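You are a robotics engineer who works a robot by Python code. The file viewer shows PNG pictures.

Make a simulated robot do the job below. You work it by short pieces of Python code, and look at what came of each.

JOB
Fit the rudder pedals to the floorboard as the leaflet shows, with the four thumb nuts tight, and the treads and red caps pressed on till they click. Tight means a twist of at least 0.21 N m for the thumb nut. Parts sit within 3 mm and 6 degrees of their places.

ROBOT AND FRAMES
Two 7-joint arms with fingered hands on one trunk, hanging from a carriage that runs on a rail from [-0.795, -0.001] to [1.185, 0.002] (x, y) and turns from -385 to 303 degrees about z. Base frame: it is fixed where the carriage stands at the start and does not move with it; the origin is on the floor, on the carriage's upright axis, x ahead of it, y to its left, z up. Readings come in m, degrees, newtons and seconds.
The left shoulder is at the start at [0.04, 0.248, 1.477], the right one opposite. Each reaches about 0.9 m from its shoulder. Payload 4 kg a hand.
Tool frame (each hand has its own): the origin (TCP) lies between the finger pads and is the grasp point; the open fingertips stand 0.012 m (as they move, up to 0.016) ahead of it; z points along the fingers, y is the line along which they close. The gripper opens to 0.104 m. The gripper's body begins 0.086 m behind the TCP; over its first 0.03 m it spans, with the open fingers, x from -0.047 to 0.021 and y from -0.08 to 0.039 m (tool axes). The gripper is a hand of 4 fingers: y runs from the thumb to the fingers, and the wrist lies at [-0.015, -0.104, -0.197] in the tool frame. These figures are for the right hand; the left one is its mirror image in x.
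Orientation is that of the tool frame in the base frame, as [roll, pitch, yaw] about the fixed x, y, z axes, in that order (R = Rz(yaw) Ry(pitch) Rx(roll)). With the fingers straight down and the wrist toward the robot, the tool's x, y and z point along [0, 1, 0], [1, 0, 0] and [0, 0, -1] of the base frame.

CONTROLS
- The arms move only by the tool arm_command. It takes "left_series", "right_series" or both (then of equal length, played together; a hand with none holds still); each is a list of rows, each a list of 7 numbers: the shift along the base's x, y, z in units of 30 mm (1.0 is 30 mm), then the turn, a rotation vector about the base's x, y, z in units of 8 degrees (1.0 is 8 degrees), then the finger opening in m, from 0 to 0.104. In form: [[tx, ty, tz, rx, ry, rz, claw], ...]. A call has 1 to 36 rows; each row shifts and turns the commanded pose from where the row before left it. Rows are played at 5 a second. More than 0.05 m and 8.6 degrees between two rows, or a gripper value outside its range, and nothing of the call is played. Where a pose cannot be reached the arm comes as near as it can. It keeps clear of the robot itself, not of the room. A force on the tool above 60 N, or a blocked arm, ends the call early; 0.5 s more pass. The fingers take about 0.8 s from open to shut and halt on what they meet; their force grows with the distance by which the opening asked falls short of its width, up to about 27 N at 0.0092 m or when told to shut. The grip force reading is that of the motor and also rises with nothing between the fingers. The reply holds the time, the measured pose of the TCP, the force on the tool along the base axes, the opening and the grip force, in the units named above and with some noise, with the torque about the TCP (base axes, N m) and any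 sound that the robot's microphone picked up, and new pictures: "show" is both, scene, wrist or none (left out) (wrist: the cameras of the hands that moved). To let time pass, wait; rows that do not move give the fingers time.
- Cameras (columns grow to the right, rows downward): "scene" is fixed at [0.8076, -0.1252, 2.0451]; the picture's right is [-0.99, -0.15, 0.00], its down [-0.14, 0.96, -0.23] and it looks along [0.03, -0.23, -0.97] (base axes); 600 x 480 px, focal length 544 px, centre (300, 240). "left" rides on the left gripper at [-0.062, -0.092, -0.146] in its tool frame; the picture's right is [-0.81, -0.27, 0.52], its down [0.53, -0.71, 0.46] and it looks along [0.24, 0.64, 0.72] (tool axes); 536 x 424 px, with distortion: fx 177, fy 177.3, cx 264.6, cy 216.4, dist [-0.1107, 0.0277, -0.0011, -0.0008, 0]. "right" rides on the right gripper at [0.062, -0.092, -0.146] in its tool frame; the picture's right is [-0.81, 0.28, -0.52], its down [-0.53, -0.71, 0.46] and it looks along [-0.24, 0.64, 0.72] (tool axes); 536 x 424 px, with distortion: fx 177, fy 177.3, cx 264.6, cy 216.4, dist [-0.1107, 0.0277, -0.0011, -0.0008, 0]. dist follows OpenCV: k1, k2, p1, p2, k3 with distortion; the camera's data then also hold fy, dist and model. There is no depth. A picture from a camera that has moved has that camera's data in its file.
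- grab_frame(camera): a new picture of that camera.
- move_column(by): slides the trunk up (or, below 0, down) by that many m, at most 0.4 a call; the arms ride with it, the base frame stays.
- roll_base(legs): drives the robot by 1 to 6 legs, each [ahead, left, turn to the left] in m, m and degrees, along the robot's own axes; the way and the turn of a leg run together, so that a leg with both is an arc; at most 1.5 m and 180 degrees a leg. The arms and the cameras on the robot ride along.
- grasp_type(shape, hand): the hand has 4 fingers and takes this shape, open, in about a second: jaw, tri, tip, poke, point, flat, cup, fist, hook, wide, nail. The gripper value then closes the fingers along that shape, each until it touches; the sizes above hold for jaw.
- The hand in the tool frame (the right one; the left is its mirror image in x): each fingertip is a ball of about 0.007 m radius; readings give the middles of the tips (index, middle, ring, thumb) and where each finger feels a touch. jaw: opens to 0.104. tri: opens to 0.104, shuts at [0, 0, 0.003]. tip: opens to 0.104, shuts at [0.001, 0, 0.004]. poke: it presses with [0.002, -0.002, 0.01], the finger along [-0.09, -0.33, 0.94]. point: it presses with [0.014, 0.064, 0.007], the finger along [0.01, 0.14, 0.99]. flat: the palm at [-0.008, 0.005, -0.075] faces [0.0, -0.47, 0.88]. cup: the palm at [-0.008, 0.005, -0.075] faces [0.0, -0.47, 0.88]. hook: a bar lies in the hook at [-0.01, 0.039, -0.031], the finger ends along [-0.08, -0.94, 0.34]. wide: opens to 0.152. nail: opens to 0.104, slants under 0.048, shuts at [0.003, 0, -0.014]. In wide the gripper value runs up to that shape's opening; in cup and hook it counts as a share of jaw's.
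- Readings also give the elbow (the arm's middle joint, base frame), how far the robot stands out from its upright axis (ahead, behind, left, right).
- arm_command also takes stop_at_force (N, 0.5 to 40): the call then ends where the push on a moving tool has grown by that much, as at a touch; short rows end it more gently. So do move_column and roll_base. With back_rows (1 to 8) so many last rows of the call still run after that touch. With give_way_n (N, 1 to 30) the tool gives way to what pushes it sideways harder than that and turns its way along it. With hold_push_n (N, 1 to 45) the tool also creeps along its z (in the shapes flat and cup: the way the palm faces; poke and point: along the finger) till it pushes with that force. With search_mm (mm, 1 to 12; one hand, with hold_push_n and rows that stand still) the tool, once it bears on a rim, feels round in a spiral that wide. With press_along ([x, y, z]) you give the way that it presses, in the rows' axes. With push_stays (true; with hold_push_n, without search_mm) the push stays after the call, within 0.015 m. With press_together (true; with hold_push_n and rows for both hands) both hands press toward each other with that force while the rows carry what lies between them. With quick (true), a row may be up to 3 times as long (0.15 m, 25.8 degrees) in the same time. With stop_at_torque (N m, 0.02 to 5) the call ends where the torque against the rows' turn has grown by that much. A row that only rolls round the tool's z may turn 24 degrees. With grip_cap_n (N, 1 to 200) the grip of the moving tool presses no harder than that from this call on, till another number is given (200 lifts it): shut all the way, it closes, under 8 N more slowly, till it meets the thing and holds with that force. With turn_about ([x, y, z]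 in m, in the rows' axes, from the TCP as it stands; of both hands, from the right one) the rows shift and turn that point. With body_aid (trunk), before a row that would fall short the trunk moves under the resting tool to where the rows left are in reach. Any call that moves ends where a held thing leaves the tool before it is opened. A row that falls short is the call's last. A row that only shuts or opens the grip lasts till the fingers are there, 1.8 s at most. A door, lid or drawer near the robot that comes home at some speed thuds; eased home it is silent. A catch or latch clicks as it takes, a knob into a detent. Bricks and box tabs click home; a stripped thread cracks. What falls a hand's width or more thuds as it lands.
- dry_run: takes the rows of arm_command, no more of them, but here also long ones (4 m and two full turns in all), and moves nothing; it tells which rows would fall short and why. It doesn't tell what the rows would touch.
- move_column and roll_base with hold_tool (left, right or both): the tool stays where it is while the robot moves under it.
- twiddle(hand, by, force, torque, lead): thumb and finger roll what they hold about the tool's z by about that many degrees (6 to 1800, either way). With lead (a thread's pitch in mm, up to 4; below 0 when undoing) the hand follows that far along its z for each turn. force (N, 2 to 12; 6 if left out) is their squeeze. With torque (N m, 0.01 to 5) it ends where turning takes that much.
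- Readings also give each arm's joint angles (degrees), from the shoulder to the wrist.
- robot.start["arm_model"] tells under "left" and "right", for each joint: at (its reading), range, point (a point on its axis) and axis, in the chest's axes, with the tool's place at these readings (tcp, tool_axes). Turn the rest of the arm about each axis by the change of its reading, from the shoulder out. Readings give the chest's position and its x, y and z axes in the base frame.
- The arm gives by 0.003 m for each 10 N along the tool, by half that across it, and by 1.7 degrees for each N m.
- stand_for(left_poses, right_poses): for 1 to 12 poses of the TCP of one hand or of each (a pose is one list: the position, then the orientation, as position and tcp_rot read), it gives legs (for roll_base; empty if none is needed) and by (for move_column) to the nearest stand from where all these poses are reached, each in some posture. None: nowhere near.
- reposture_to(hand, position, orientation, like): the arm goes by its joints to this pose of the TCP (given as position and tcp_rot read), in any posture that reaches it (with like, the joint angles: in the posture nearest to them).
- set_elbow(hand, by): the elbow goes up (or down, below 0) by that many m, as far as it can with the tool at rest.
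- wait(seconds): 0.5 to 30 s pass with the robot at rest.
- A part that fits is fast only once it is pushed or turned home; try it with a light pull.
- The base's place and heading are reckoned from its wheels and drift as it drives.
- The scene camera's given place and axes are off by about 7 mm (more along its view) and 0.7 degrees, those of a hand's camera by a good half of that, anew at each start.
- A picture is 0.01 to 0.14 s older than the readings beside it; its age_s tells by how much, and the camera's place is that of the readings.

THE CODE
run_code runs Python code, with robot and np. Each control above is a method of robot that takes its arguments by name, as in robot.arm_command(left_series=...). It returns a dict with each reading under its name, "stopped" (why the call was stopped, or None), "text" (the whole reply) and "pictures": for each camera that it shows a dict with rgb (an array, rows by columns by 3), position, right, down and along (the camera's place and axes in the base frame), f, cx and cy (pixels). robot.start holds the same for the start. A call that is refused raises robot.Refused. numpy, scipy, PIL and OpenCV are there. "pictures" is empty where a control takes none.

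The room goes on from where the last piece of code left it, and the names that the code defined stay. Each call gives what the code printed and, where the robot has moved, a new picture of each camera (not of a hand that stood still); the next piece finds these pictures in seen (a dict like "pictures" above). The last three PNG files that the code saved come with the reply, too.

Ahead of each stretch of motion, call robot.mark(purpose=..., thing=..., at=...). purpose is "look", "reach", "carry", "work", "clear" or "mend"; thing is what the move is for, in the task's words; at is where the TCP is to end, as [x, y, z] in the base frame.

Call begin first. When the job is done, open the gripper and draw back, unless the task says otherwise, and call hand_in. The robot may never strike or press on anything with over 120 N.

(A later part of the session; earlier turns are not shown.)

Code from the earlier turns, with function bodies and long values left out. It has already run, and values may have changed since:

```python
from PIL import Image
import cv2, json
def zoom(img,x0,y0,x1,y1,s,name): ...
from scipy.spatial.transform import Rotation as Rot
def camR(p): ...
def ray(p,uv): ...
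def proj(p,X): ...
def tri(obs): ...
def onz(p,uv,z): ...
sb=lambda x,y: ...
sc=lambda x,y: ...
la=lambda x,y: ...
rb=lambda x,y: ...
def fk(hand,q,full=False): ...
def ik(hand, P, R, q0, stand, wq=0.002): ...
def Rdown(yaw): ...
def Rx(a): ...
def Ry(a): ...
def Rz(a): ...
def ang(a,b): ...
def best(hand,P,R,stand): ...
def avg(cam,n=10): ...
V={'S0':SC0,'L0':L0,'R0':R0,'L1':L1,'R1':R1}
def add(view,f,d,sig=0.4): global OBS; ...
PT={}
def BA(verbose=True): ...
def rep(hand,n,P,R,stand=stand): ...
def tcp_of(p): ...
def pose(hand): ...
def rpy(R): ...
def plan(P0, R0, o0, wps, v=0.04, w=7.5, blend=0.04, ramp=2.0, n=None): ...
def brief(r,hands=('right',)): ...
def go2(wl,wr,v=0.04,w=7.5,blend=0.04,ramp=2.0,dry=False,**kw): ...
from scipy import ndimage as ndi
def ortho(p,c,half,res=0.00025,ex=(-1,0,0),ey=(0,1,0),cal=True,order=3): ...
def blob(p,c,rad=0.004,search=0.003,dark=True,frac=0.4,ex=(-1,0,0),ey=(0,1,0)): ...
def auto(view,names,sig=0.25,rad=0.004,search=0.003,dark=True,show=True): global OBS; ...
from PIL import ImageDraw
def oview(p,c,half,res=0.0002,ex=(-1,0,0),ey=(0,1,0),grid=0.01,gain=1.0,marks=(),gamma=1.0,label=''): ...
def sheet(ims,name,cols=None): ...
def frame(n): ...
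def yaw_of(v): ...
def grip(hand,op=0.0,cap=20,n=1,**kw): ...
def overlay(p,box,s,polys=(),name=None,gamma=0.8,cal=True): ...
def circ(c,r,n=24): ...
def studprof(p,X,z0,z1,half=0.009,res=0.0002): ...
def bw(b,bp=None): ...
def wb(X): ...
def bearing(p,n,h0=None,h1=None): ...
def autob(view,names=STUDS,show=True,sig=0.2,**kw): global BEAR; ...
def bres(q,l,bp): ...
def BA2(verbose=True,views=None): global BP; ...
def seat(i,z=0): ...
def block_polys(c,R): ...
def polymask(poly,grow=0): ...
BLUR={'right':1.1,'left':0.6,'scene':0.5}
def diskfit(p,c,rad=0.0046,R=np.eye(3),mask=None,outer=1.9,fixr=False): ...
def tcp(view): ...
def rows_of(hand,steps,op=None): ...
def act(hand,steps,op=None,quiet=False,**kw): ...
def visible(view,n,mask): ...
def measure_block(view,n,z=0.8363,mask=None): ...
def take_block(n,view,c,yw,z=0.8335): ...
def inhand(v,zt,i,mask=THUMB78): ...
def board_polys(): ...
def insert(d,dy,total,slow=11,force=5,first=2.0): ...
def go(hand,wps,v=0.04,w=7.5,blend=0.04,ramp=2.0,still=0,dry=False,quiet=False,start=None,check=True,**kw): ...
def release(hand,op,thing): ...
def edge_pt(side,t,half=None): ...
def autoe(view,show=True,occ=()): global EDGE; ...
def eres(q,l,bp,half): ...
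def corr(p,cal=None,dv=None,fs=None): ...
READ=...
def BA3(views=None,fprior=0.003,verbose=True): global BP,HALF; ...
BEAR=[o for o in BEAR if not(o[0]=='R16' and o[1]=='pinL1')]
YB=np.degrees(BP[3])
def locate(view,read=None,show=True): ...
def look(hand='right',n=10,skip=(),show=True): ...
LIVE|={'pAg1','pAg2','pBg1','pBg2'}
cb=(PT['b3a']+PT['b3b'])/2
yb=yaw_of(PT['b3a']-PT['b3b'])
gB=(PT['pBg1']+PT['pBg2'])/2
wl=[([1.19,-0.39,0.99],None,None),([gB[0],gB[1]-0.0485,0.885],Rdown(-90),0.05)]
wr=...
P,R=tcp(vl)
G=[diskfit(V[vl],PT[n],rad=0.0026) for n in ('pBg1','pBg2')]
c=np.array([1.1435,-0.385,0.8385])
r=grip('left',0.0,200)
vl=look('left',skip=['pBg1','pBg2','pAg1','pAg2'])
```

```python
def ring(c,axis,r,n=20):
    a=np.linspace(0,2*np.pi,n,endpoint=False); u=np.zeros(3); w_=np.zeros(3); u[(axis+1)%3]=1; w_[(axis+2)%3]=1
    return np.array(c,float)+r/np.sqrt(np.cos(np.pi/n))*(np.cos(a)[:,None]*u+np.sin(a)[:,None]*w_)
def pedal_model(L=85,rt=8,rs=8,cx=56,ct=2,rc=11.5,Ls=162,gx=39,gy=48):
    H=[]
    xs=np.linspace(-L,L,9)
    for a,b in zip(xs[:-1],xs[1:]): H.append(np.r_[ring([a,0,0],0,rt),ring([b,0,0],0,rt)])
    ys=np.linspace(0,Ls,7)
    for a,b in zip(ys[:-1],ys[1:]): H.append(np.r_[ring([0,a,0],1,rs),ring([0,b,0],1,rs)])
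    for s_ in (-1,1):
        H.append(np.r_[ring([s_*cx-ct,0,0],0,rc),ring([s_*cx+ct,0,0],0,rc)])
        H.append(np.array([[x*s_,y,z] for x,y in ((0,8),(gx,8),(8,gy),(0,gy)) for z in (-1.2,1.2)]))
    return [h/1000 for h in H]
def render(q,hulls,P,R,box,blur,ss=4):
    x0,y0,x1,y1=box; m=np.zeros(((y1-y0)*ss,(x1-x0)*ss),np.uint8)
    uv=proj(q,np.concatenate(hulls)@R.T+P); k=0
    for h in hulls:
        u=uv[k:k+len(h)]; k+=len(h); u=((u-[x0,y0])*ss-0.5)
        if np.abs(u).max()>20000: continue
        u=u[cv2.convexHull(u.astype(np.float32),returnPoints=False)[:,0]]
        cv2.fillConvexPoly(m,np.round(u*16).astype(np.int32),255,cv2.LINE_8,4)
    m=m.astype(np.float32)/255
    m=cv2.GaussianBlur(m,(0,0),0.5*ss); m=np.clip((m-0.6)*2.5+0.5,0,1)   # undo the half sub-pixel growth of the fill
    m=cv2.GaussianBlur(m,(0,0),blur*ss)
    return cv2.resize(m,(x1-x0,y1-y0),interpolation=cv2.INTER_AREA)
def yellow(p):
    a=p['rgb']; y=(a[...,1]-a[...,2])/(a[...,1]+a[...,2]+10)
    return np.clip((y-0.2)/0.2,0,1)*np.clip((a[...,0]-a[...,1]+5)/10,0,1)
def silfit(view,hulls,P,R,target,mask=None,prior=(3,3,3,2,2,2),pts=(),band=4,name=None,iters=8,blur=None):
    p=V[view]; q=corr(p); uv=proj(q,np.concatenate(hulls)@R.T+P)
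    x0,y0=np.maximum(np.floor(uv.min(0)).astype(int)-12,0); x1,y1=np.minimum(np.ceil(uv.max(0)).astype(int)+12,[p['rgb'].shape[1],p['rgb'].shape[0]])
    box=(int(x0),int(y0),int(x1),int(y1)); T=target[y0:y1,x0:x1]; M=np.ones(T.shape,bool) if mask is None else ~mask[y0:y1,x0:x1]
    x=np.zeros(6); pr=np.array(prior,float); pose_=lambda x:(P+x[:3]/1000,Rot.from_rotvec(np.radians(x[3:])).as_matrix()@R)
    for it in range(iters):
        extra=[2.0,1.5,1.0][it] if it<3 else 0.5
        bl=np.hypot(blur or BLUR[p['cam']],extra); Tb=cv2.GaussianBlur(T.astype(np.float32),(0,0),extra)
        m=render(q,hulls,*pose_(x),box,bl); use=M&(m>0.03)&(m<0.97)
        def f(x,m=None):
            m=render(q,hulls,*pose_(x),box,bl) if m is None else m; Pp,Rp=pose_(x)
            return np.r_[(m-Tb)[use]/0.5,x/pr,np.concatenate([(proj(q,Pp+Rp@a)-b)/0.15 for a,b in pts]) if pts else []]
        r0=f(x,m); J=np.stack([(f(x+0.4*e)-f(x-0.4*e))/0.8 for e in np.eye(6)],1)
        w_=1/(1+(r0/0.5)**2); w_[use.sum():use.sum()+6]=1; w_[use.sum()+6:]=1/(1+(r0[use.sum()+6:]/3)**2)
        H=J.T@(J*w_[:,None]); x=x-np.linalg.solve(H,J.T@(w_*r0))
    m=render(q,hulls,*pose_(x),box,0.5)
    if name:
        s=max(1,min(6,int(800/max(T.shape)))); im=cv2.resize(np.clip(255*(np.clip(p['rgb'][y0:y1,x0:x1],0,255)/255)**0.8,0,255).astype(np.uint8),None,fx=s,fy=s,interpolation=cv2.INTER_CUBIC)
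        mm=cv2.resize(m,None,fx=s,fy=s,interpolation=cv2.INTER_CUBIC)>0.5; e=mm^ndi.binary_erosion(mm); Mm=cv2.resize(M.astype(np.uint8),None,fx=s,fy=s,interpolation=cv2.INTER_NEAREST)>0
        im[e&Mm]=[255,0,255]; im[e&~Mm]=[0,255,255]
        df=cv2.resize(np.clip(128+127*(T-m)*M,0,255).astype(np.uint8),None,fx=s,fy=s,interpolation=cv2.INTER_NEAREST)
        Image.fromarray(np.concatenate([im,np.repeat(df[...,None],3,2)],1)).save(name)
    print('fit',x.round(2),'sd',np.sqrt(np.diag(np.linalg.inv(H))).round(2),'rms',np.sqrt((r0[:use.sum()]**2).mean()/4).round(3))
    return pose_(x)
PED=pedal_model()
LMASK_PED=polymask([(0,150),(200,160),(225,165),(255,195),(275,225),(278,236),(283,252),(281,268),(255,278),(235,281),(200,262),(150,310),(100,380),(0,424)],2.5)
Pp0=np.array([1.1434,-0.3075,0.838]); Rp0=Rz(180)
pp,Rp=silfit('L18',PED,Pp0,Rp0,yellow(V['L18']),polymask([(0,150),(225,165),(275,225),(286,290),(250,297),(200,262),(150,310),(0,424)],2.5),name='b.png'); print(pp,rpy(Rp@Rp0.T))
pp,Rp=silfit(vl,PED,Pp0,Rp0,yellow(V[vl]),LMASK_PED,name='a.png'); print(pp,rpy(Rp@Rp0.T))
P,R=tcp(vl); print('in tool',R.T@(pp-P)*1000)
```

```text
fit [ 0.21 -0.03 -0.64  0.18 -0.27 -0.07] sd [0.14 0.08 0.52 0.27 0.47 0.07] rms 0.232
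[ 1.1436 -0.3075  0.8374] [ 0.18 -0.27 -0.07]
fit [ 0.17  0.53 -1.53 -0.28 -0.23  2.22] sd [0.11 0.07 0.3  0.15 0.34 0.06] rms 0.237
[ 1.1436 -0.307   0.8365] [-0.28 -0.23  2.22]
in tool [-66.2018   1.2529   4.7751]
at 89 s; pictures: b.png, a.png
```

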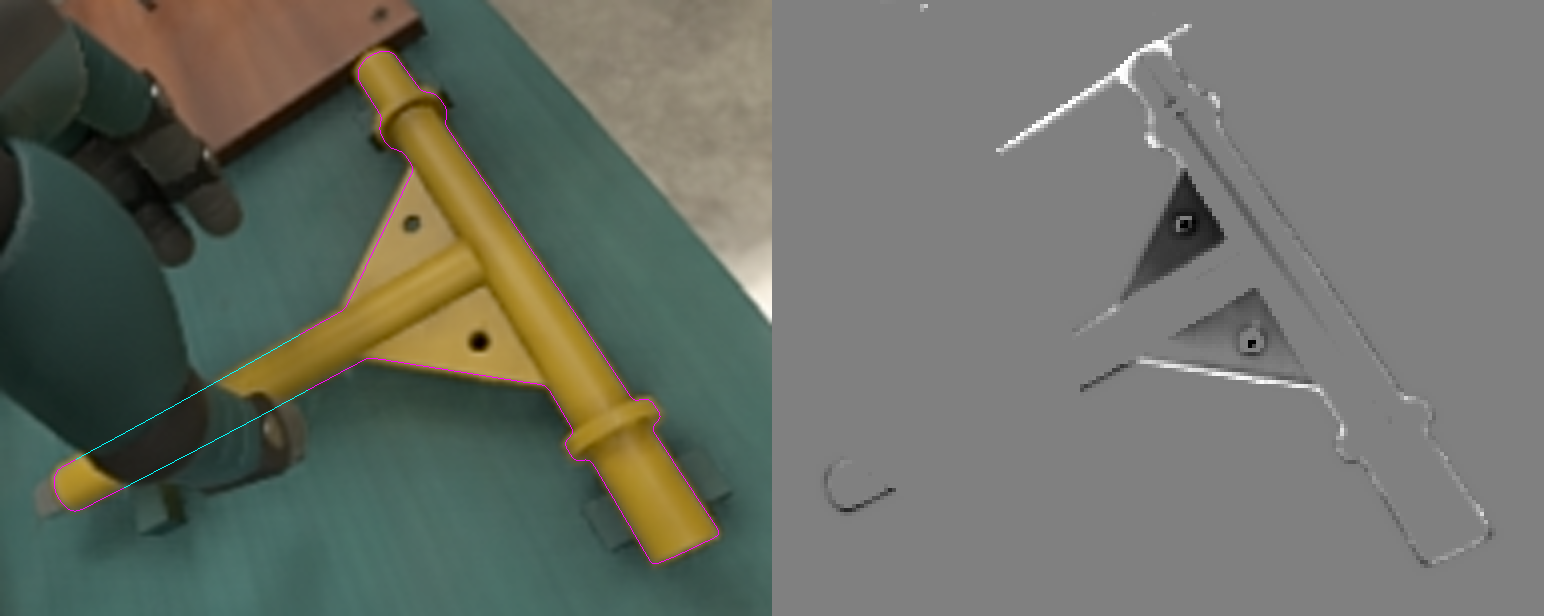

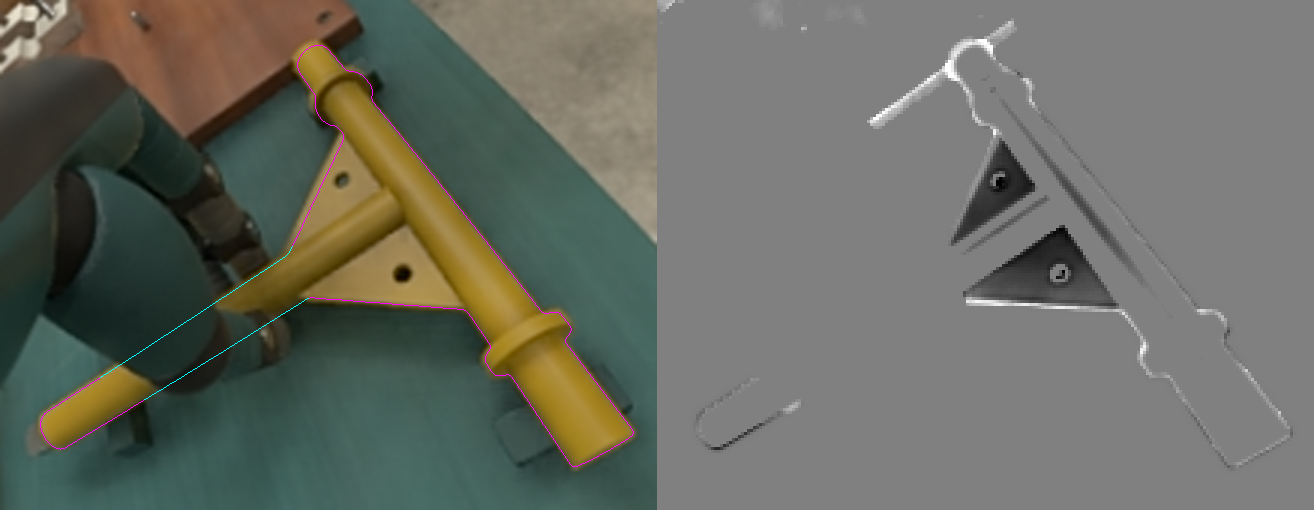

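```python
PED=pedal_model(rc=12,gx=40,gy=49.5)
pp,Rp=silfit(vl,PED,Pp0,Rp0,yellow(V[vl]),LMASK_PED,name='a.png')
P,R=tcp(vl); INH=(R.T@(pp-P),R.T@Rp); print(INH[0]*1000)
def tool_for(pp,Rp,inh): R=Rp@inh[1].T; return pp-R@inh[0],R
def ped_R(th): return Rz(YB)@Rx(-(90-th))@Rz(180)
def W_(pp,Rp,inh=None): P,R=tool_for(np.array(pp),Rp,inh or INH); return (P,R,None)
wps=[W_(pp+[0,-0.003,0.035],Rp),W_([1.08,-0.345,0.905],ped_R(65)),W_([0.93,-0.39,0.90],ped_R(24)),W_([0.755,-0.40,0.898],ped_R(20)),W_(bw([-100,-42.2,64]),ped_R(20)),W_(bw([-100,-42.2,34]),ped_R(20))]
for w_ in wps: print(w_[0],rpy(w_[1]))
go('left',wps,v=0.03,w=6,blend=0.025,start=vl,dry=True)
```

```text
fit [ 0.08  0.56 -1.74 -0.31 -0.49  2.21] sd [0.11 0.07 0.35 0.18 0.31 0.06] rms 0.21
[-66.2319   1.3428   4.98  ]
[ 1.1446 -0.3762  0.8759] [-179.92    0.27  -90.23]
[ 1.0786 -0.4032  0.9369] [-179.29  -24.41  -92.59]
[ 0.9286 -0.413   0.9623] [-175.07  -65.32  -95.77]
[ 0.7536 -0.4186  0.9618] [-173.92  -69.3   -96.83]
[ 0.7304 -0.4869  0.9578] [-173.92  -69.3   -96.83]
[ 0.7304 -0.4869  0.9278] [-173.92  -69.3   -96.83]
24 every row is in reach
left fingertips at the last pose, as now bent (base frame): [[0.719, -0.489, 0.922], [0.719, -0.493, 0.937], [0.719, -0.496, 0.954], [0.743, -0.49, 0.927]]
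at 89 s; pictures: scene, a.png
```

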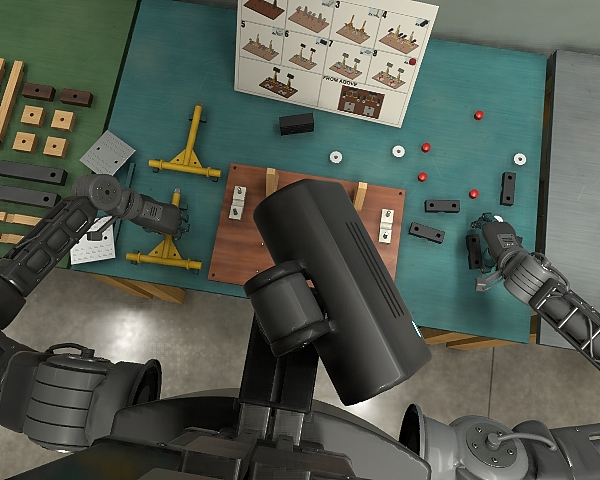

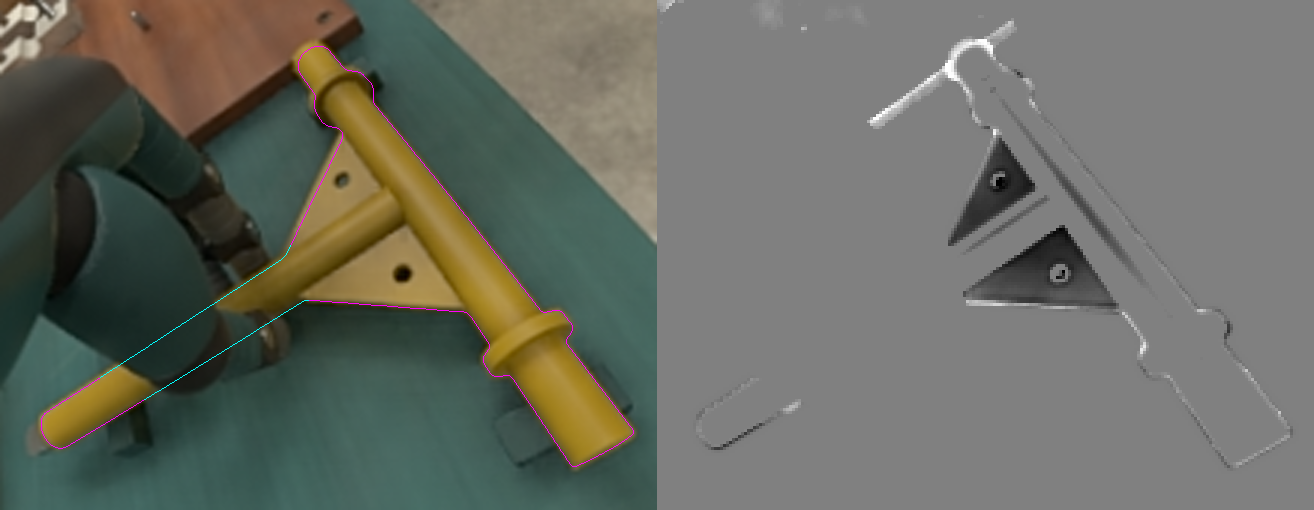

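```python
LIVE-={'pBg1','pBg2'}
wps=wps[:4]+[W_(bw([-100,-42.2,62]),ped_R(20))]
Pend=W_(bw([-100,-42.2,15.6]),ped_R(20))[0]
robot.mark(purpose='carry',thing='first yellow pedal arm',at=[float(a) for a in Pend])
r=go('left',wps,v=0.03,w=6,blend=0.025,start=vl)
vl=look('left'); vr=look('right',skip=['b3a','b3b'])
P,R=tcp(vl); pp,Rp=silfit(vl,PED,P+R@INH[0],R@INH[1],yellow(V[vl]),LMASK_PED,name='a.png')
print(wb(pp),rpy(Rp@ped_R(20).T),R.T@(pp-P)*1000)
overlay(V[vl],(200,100,536,400),4,board_polys(),'b.png')
```

```text
t=93.6 stopped=None
 left: pos [0.7301, -0.4862, 0.9555] rot [-174.2, -69.6, -96.8] F [-0.1, 0.7, -1.7] T [-0.03, 0.01, 0.0] open 0.0059 grip 26.9 q [-5.2, 0.5, -38.6, 102.3, 0.2, -25.2, -82.3]
   left_touch: [[-0.0076, 0.0064, 0.0039], [0.0108, 0.0053, 0.0031], [0.0265, 0.0055, -0.001], [-0.0005, -0.0092, 0.0021]]
   left joints allow a turn about the tool's z of: [180.0, -50.0]
 chest z 1.3491
L21 dv [-0.68  2.37 -0.5 ] [0.01 0.01 0.  ] sd [0.39 0.38 0.23] res {'b3b': [-0.1, 0.2], 'b1a': [-0.1, -0.3], 'b2a': [-0.1, -0.1], 'b1b': [-0.0, 0.1], 'b3a': [-0.0, 0.0], 'b2b': [-0.0, 0.1], 'TR': [0.2, 0.0]} {'pinR1': -0.8} edges 8 0.06
R22 dv [ 1.02 -0.74  0.6 ] [-0.01 -0.   -0.01] sd [0.23 0.32 0.34] res {'b1a': [-0.1, -0.0], 'b2a': [0.0, -0.0], 'b1b': [-0.0, -0.0], 'b2b': [-0.1, 0.0], 'TR': [0.2, 0.0]} {} edges 5 0.28
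fit [-2.14 -3.19 -1.79 -3.35  1.27  0.73] sd [0.14 0.38 0.19 0.22 0.16 0.3 ] rms 0.262
[-102.4885  -43.9434   59.5094] [-3.68  1.39  0.45] [-66.7231   3.4649   8.6155]
at 94 s; pictures: scene, left, a.png, b.png
```

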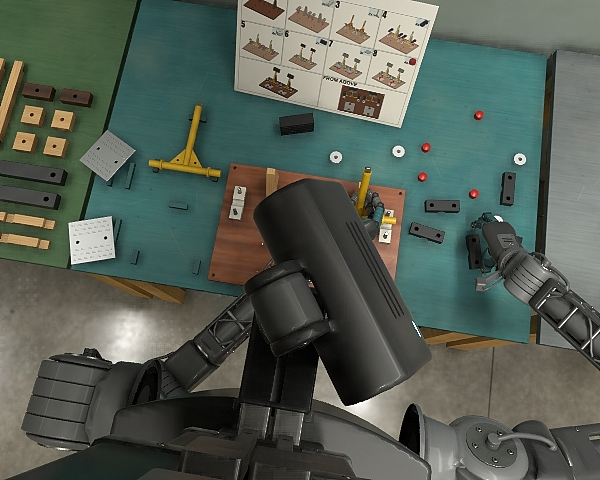

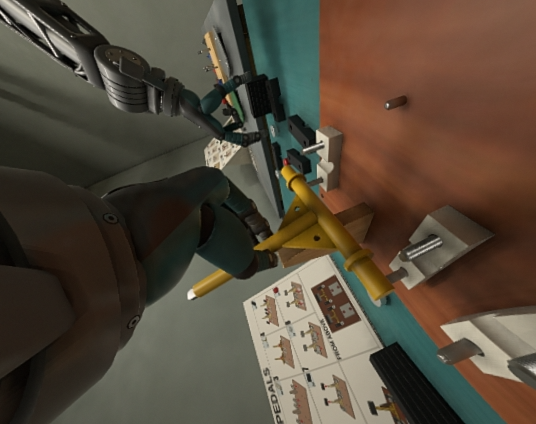

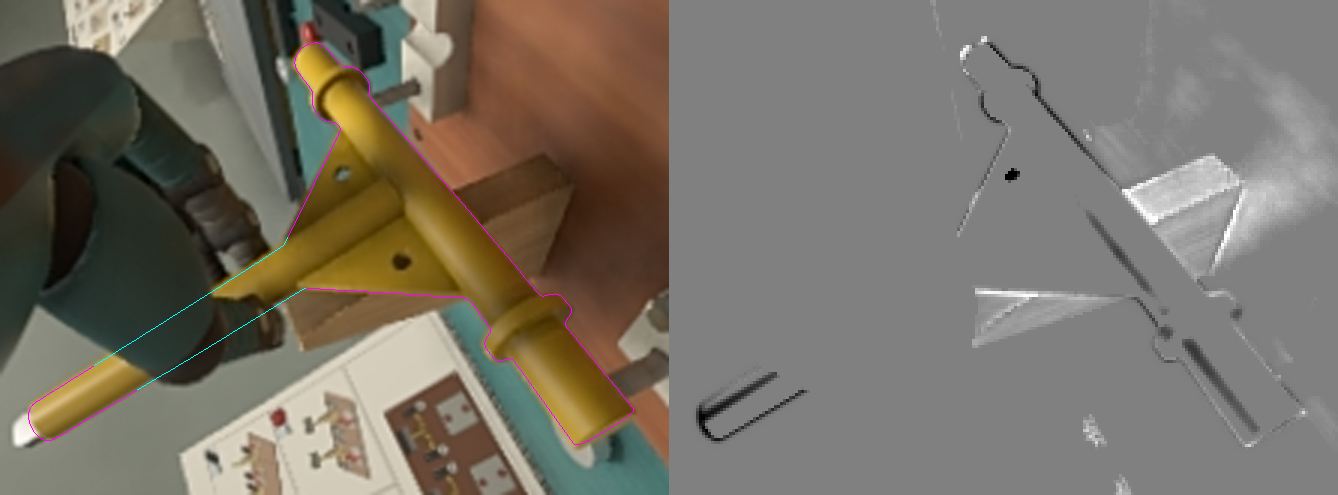

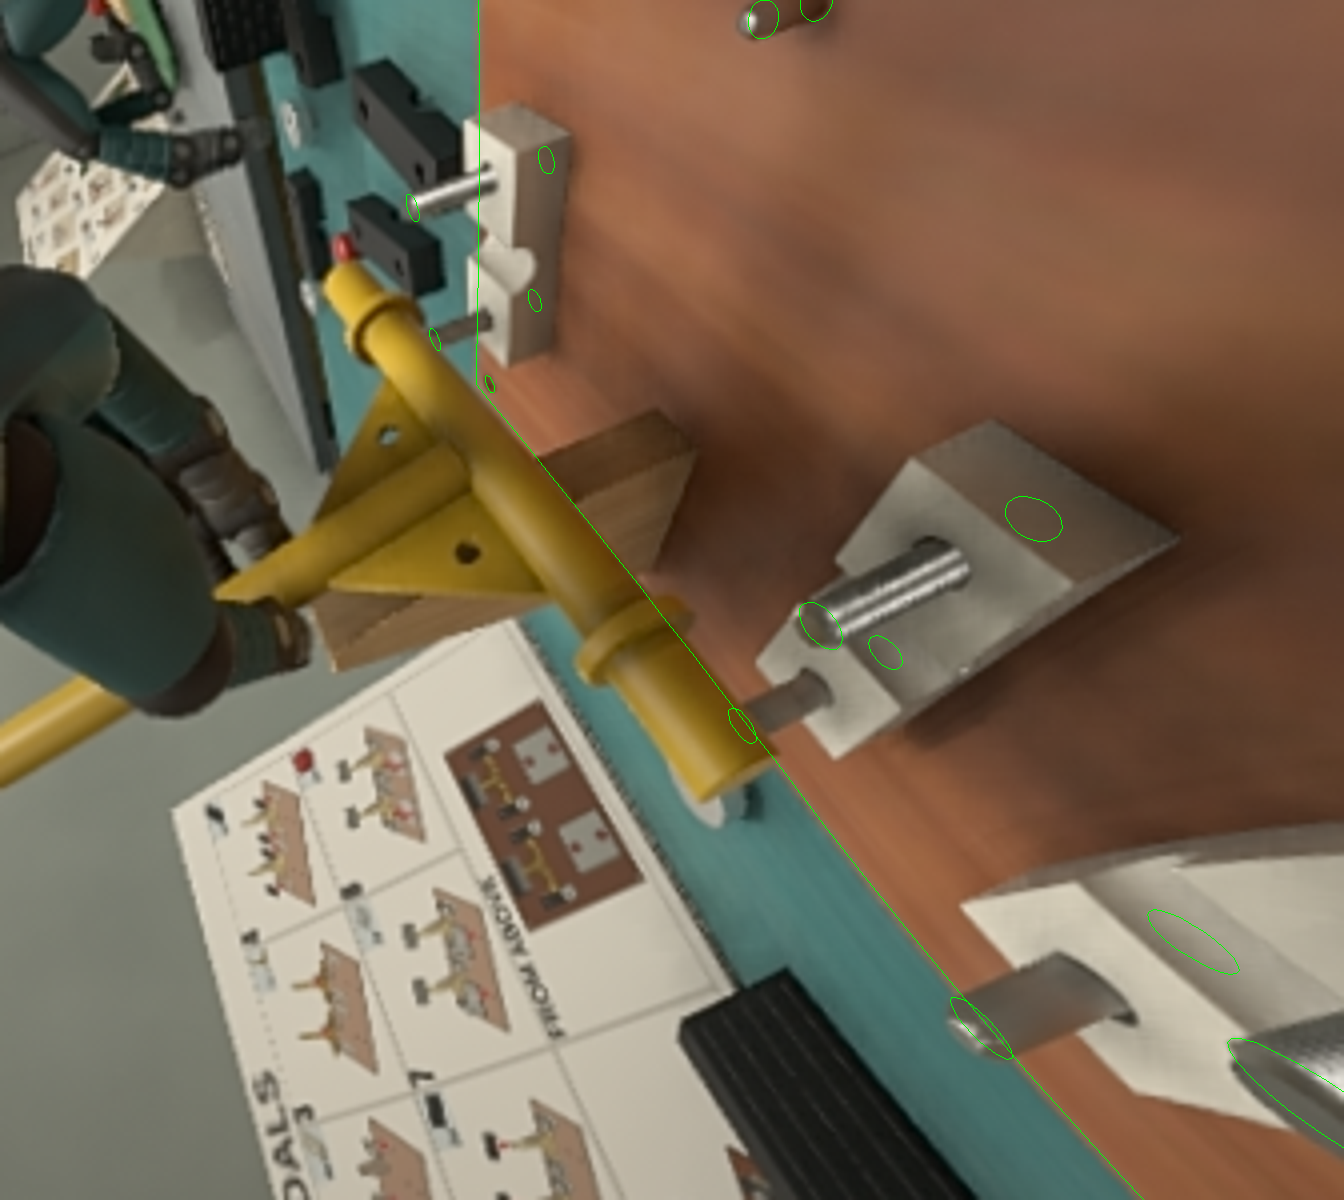

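```python
def samp(img,uv,interp=cv2.INTER_CUBIC):
    uv=np.asarray(uv,np.float32); sh=uv.shape[:-1]; u=uv.reshape(sh[0],-1,2)
    o=cv2.remap(np.asarray(img,np.float32),u[...,0]-0.5,u[...,1]-0.5,interp,borderMode=cv2.BORDER_REPLICATE)
    return o.reshape(sh+o.shape[2:])
def edgefit(view,hulls,P,R,mask=None,prior=(3,3,3,2,2,2),pts=(),name=None,iters=7,rng=4.0,axes=None,gmin=3.0,quiet=False):
    p=V[view]; q=corr(p); uv=proj(q,np.concatenate(hulls)@R.T+P); Hh,Ww=p['rgb'].shape[:2]
    x0,y0=np.maximum(np.floor(uv.min(0)).astype(int)-14,0); x1,y1=np.minimum(np.ceil(uv.max(0)).astype(int)+14,[Ww,Hh])
    box=(int(x0),int(y0),int(x1),int(y1)); A=np.eye(3) if axes is None else axes
    x=np.zeros(6); pr=np.array(prior,float); pose_=lambda x:(P+A@x[:3]/1000,Rot.from_rotvec(A@np.radians(x[3:])).as_matrix()@R)
    ss=np.arange(-6,6.01,0.25); img=255*(np.clip(p['rgb'],0,255)/255)**0.8
    for it in range(iters):
        m=render(q,hulls,*pose_(x),box,1.0); gy,gx=np.gradient(m)
        b=m>0.5; e=b^ndi.binary_erosion(b,border_value=1); yy,xx=np.nonzero(e); c=np.c_[xx+0.5,yy+0.5]
        for k in range(2):
            g=np.c_[samp(gx,c[:,None])[:,0],samp(gy,c[:,None])[:,0]]; gn=np.linalg.norm(g,axis=1)+1e-6; n=-g/gn[:,None]
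            c=c+n*((samp(m,c[:,None])[:,0]-0.5)/gn)[:,None].clip(-1,1)
        C=c+[x0,y0]; keep=(gn>0.27)&(C[:,0]>4)&(C[:,0]<Ww-4)&(C[:,1]>4)&(C[:,1]<Hh-4)
        if mask is not None: keep&=~mask[C[:,1].astype(int).clip(0,Hh-1),C[:,0].astype(int).clip(0,Ww-1)]
        c,C,n,gn=c[keep],C[keep],n[keep],gn[keep]; t=np.c_[-n[:,1],n[:,0]]
        pf=np.mean([samp(img,C[:,None]+ss[None,:,None]*n[:,None]+a*t[:,None]) for a in (-1,0,1)],0)
        G=np.linalg.norm(ndi.gaussian_filter1d(pf,1.5,axis=1,order=1),axis=2)*4
        sg=max(1.0,rng*0.6**it); j=np.argmax(G*np.exp(-0.5*(ss/sg)**2),1).clip(3,len(ss)-4); ii=np.arange(len(j))
        for k in range(6): j=(j+(G[ii,j+1]>G[ii,j])*1-((G[ii,j-1]>G[ii,j])&(G[ii,j+1]<=G[ii,j]))*1).clip(3,len(ss)-4)
        a_,b_,c_=G[ii,j-2],G[ii,j],G[ii,j+2]; d=ss[j]+0.5*np.clip(0.5*(a_-c_)/(a_-2*b_+c_-1e-6),-1,1)
        Jd=np.stack([(samp(render(q,hulls,*pose_(x+0.3*e_),box,1.0),c[:,None])[:,0]-samp(render(q,hulls,*pose_(x-0.3*e_),box,1.0),c[:,None])[:,0])/0.6/gn for e_ in np.eye(6)],1)
        w_=np.clip(b_/20,0,1)*(b_>gmin)/(1+(d/max(0.5,sg*0.5))**2)/0.6**2
        H=Jd.T@(Jd*w_[:,None])+np.diag(1/pr**2); gvec=Jd.T@(w_*d)-x/pr**2
        for a3,uv_ in pts:
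            f=lambda x:proj(q,pose_(x)[0]+pose_(x)[1]@a3); Jp=np.stack([(f(x+0.1*e_)-f(x-0.1*e_))/0.2 for e_ in np.eye(6)],1)
            H+=Jp.T@Jp/0.15**2; gvec+=Jp.T@(uv_-f(x))/0.15**2
        x=x+np.linalg.solve(H,gvec)
    if name:
        s=max(1,min(8,int(900/max(y1-y0,x1-x0)))); I=overlay(p,box,s); dr=ImageDraw.Draw(I)
        for (u,v_),dd,nn,bb in zip(c,d,n,b_):
            dr.point([u*s,v_*s],fill=(255,0,255)); dr.ellipse([u*s-.6,v_*s-.6,u*s+.6,v_*s+.6],fill=(255,0,255))
            if bb>gmin: dr.point([(u+dd*nn[0])*s,(v_+dd*nn[1])*s],fill=(0,255,0))
        I.save(name)
    if not quiet: print('fit',x.round(2),'sd',np.sqrt(np.diag(np.linalg.inv(H))).round(2),'mad',np.median(np.abs(d)).round(2),'bias',np.median(d).round(2),'n',len(d))
    return pose_(x)
auto('L18',['pBg1','pBg2'],0.25,rad=0.0026); 
for n,xy in {'s3f':(820,624),'s4f':(412,208)}.items(): print(n,proj(corr(V['L21']),PT[n]),200+xy[0]/4,100+xy[1]/4)
BEAR=[o for o in BEAR if not(o[0]=='R17')]
BA3(verbose=False)
for vv in ('L18','L20','L21','R19','R22'): locate(vv,READ[vv])
def rivets(view,pp,Rp):
    out=[]
    for s_ in (-1,1):
        a=np.array([s_*0.021,0.0172,0.0015]); c0=pp+Rp@a
        h=diskfit(V[view],c0,rad=0.0028,R=Rp,outer=1.8)
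        if h is not None and h[3]<0.2 and np.linalg.norm(h[0]-c0)<0.003: out.append((a,proj(corr(V[view]),h[0])))
    return out
for vv,(a,b) in (('L18',(Pp0,Rp0)),('L20',(Pp0,Rz(2.2)@Rp0)),('L21',(pp,Rp))):
    mk=LMASK_PED if vv!='L18' else polymask([(0,150),(225,165),(275,225),(286,290),(250,297),(200,262),(150,310),(0,424)],2.5)
    a,b=edgefit(vv,PED,a,b,mk,name='a.png',prior=(5,5,5,4,4,4)); P,R=tcp(vv)
    print(vv,a,rpy(b),'in tool',R.T@(a-P)*1000,[ (proj(corr(V[vv]),a+b@k)-u).round(2) for k,u in rivets(vv,a,b)])
pp,Rp=a,b; print(wb(pp),rpy(Rp@ped_R(20).T))
```

```text
L18 pBg1:[-0.1 -0. ] d5.8 q0.03; pBg2:[-0.4 -0.1] d6.0 q0.03
s3f [405.01   256.4407] 405.0 256.0
s4f [303.1559 152.0004] 303.0 152.0
scene [-3.9  2.9 -3.1] [ 0.04  0.23 -0.79] sd [1.9 2.3 3.6] [0.11 0.08 0.03] f -0.0003 0.0029
left [-0.2  1.7 -0. ] [-0.07  0.28  0.12] sd [0.5 0.5 0.6] [0.06 0.06 0.04] f 0.0004 0.0008
right [-0.1  1.  14.8] [-0.28  0.04 -0.53] sd [0.4 0.4 0.4] [0.04 0.04 0.03] f -0.0015 0.0008
odo [-0.0001  0.0004  0.0002] board [ 0.8315 -0.4263  0.8306] 0.09 sd [0.3815 0.3335 0.3916 0.6119] half [210.0929 142.4373]
L18 dv [-0.42  0.47  0.03] [-0.   -0.01 -0.  ] sd [0.3  0.2  0.43] res {'BL': [-0.0, 0.1], 'pBg1': [-0.0, -0.0], 'pBg2': [0.1, 0.1]} {'pinL2': -0.1} edges 10 0.11
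L20 dv [-0.87  1.87  0.02] [-0.   -0.   -0.01] sd [0.73 0.25 0.44] res {'BL': [0.2, -0.0]} {'pinL1': 0.1, 'pinL2': -0.0} edges 11 0.13
L21 dv [-0.65  1.54 -0.14] [0.   0.01 0.  ] sd [0.36 0.32 0.22] res {'b3b': [-0.1, 0.1], 'b1a': [-0.1, -0.2], 'b2a': [-0.1, -0.1], 'b1b': [0.0, 0.1], 'b3a': [-0.0, 0.0], 'b2b': [-0.0, 0.0], 'TR': [0.1, 0.0]} {'pinR1': -0.6} edges 8 0.05
R19 dv [ 0.95  0.56 -0.25] [-0.   -0.01  0.  ] sd [0.23 0.33 0.35] res {'b1a': [-0.1, -0.0], 'b2a': [0.0, -0.0], 'b1b': [0.0, 0.0], 'b2b': [-0.0, -0.0], 'TR': [-0.0, -0.0]} {} edges 5 0.32
R22 dv [ 0.88 -0.71  0.56] [-0.01 -0.   -0.01] sd [0.24 0.32 0.34] res {'b1a': [-0.1, -0.0], 'b2a': [0.0, 0.0], 'b1b': [-0.0, 0.0], 'b2b': [-0.1, 0.0], 'TR': [0.2, 0.0]} {} edges 5 0.28
fit [-0.2  -0.33  0.88  0.16  0.06  0.02] sd [0.09 0.05 0.31 0.19 0.23 0.05] mad 0.11 bias -0.07 n 359
L18 [ 1.1432 -0.3078  0.8389] [  -0.16   -0.06 -179.98] in tool [-66.0695  -0.5639  46.3826] [array([-0.19, -0.28]), array([-0.  ,  0.07])]
fit [-0.52  0.1   0.44 -0.03  0.51  0.19] sd [0.08 0.04 0.18 0.1  0.15 0.04] mad 0.13 bias -0.03 n 401
L20 [ 1.1429 -0.3074  0.8384] [   0.01   -0.51 -177.61] in tool [-66.0779   1.9814   2.7784] [array([-0.12, -0.25]), array([0.1 , 0.03])]
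fit [ 0.52  1.32  1.4   0.44 -0.6   0.86] sd [0.09 0.17 0.09 0.1  0.08 0.15] mad 0.22 bias 0.01 n 396
L21 [ 0.7298 -0.4688  0.891 ] [  73.25   -0.79 -178.59] in tool [-66.5118   2.9894   6.232 ] [array([0.36, 0.08]), array([-0.56, -0.64])]
[-101.7532  -42.3227   60.3662] [-3.25  0.78  1.33]
at 94 s; pictures: a.png
```

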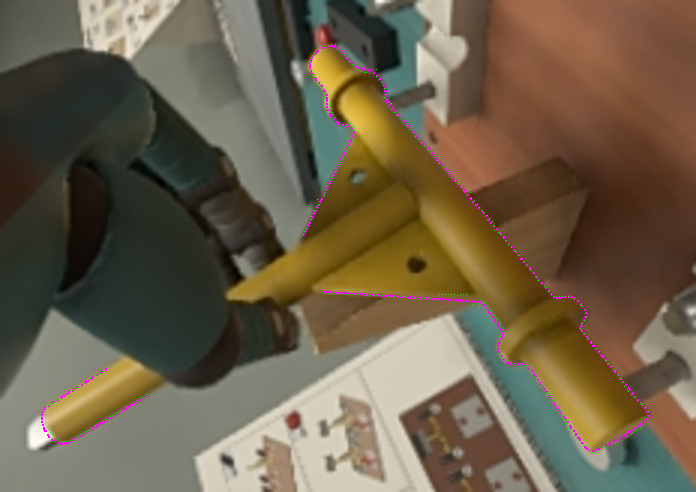

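```python
P,R=tcp(vl); INH=(R.T@(pp-P),R.T@Rp)
r=go('left',[W_(bw([-100,-42.2,48]),ped_R(19)),W_(bw([-100,-42.2,31]),ped_R(19.5))],v=0.008,w=2,ramp=1,blend=0.005,start=vl)
def ped_look(x):
    vl=look('left'); P,R=tcp(vl)
    pp,Rp=edgefit(vl,PED,P+R@INH[0],R@INH[1],LMASK_PED,name='a.png',prior=(3,3,3,3,3,3))
    print('pivot',wb(pp).round(2),'rot',rpy(Rp@ped_R(20).T),'in tool',(R.T@(pp-P)*1000).round(2))
    return vl,pp,Rp,(R.T@(pp-P),R.T@Rp)
vl,pp,Rp,INH=ped_look(-100)
overlay(V[vl],(200,100,536,400),4,board_polys(),'b.png')
```

```text
t=95.1 stopped=None
 left: pos [0.7297, -0.4892, 0.9258] rot [-172.8, -66.8, -99.5] F [0.3, -0.2, -1.8] T [-0.03, -0.02, 0.01] open 0.0059 grip 27.0 q [-2.6, 2.3, -39.7, 98.2, 3.6, -24.9, -81.6]
   left_touch: [[-0.0071, 0.0063, 0.0042], [0.0105, 0.0053, 0.0025], [0.0275, 0.0046, -0.0014], [-0.001, -0.0092, 0.0021]]
   left joints allow a turn about the tool's z of: [200.0, -60.0]
 chest z 1.3491
L23 dv [ 0.34 -0.28  0.26] [-0.02 -0.02 -0.01] sd [0.5  0.35 0.23] res {'b3b': [-0.2, -0.0], 'b1b': [0.2, 0.4], 'b3a': [-0.4, -0.7], 'b2b': [0.0, 0.2]} {'pinR1': -0.7} edges 11 0.2
fit [ 0.41  0.51  0.25  0.11 -0.25  0.21] sd [0.08 0.17 0.11 0.12 0.1  0.18] mad 0.2 bias -0.0 n 397
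pivot [-99.4  -41.42  31.17] rot [-0.26 -0.48  0.21] in tool [-66.51   2.59   5.65]
at 95 s; pictures: scene, left, a.png, b.png
```

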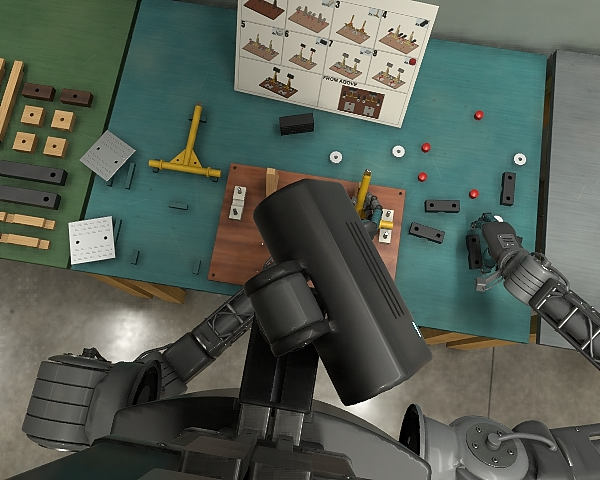

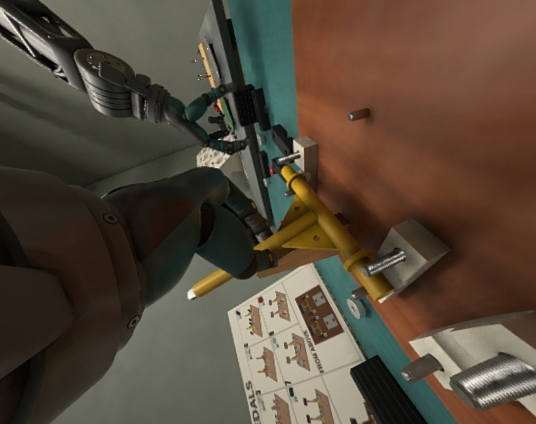

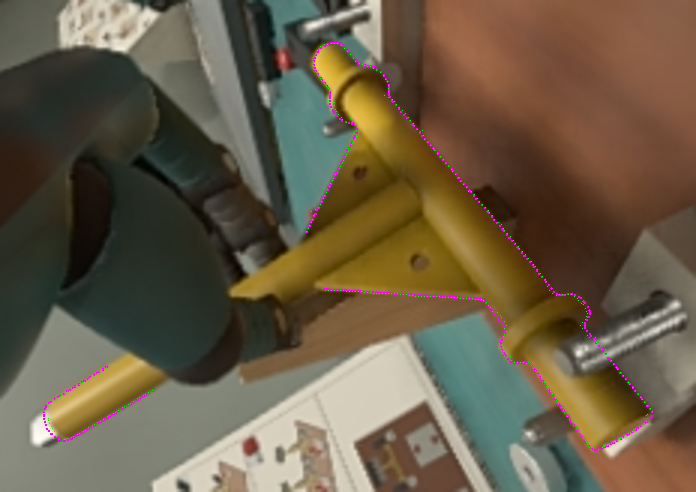

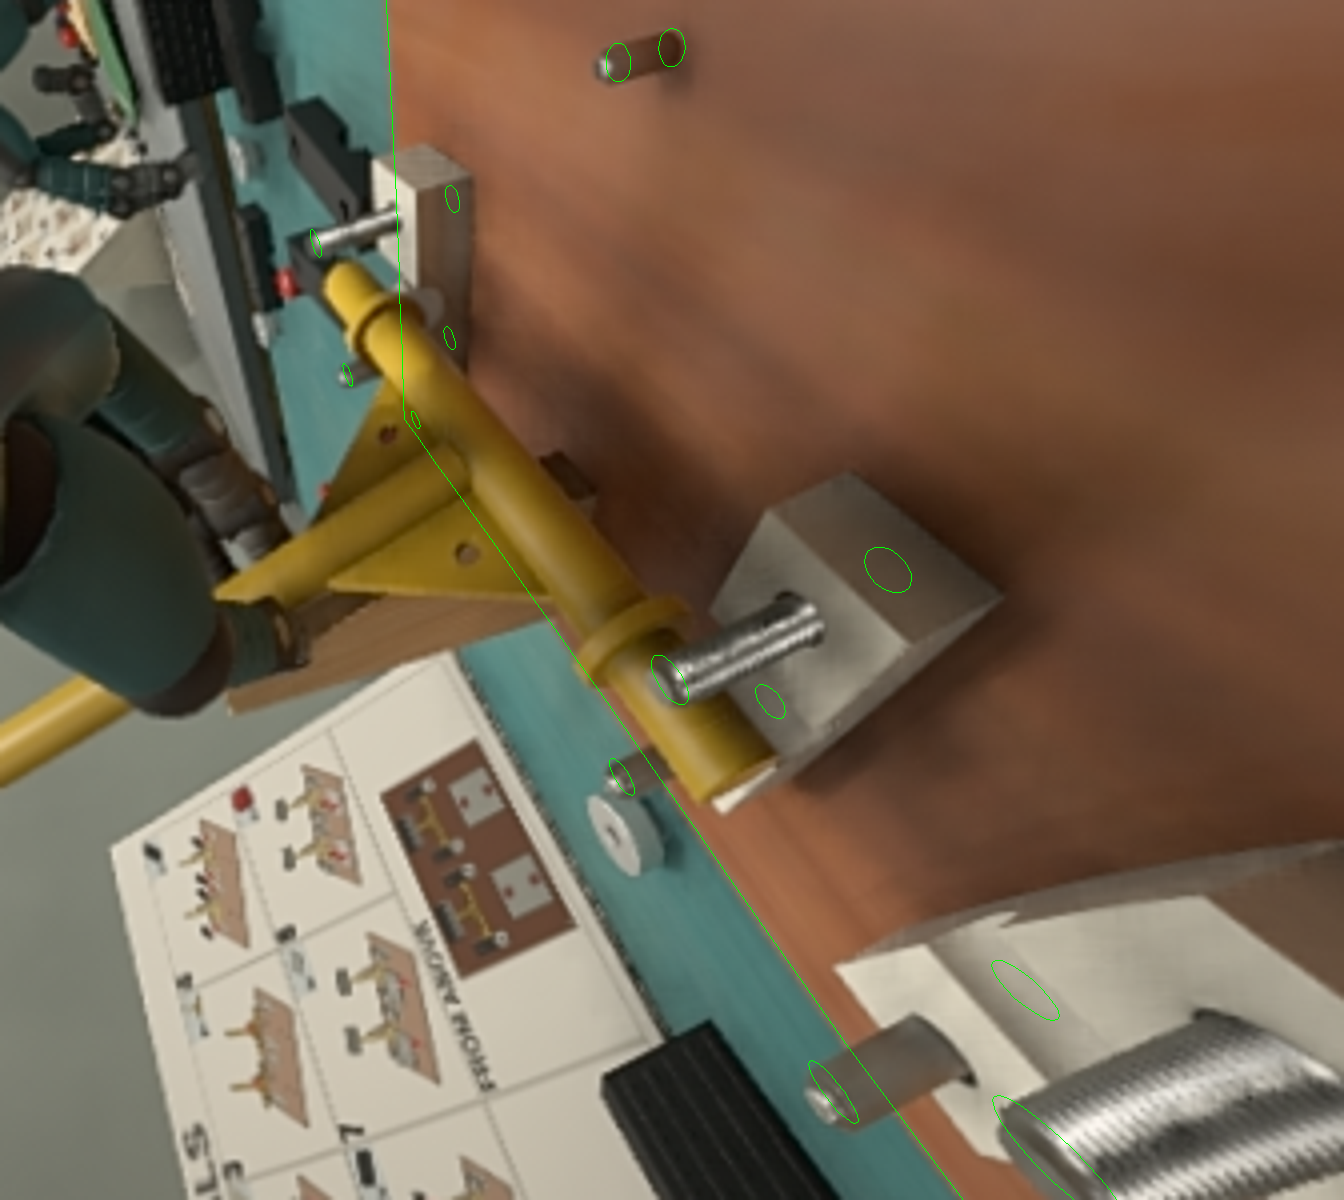

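```python
robot.mark(purpose='carry',thing='first yellow pedal arm',at=[float(a) for a in W_(bw([-100,-42.2,15.6]),ped_R(20))[0]])
r=go('left',[W_(bw([-100,-42.2,28]),ped_R(20)),W_(bw([-100,-42.2,12.5]),ped_R(20.2))],v=0.0018,w=1,ramp=0.5,blend=0.001,start=vl,stop_at_force=5)
vl,pp,Rp,INH2=ped_look(-100)
overlay(V[vl],(200,100,536,400),4,[],'b.png')
```

```text
t=98.1 stopped=stopped in row 12 (left hand): the force on the tool changed by as much as was asked; the commanded pose now lies on the row's line, as far along as the tool got
 left: pos [0.7285, -0.4917, 0.9108] rot [-174.8, -66.4, -97.7] F [-0.2, -0.8, 0.8] T [0.0, 0.04, 0.02] open 0.0054 grip 26.7 q [-1.8, 2.6, -40.0, 95.4, 4.5, -22.3, -81.0]
   left_touch: [[-0.0075, 0.0065, 0.0044], [0.0109, 0.0051, 0.0031], [0.0269, 0.0054, -0.0001], [0.0002, -0.01, 0.002]]
   left joints allow a turn about the tool's z of: [200.0, -60.0]
   stopped in row 12 (left hand): the force on the tool changed by as much as was asked; the commanded pose now lies on the row's line, as far along as the tool got
 chest z 1.3491
L24 dv [-0.67  0.75 -0.87] [-0.   -0.01 -0.01] sd [0.53 0.33 0.23] res {'b1b': [-0.2, -0.2], 'b3a': [-0.1, 0.2]} {'pinR1': -0.3} edges 9 0.74
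fit [-0.44 -0.56  0.24  0.69  0.45 -1.45] sd [0.15 0.32 0.13 0.14 0.11 0.21] mad 0.33 bias -0.04 n 398
pivot [-102.04  -44.18   16.89] rot [ 0.78  0.74 -1.26] in tool [-66.04   2.99   6.08]
at 98 s; pictures: scene, left, a.png, b.png
```

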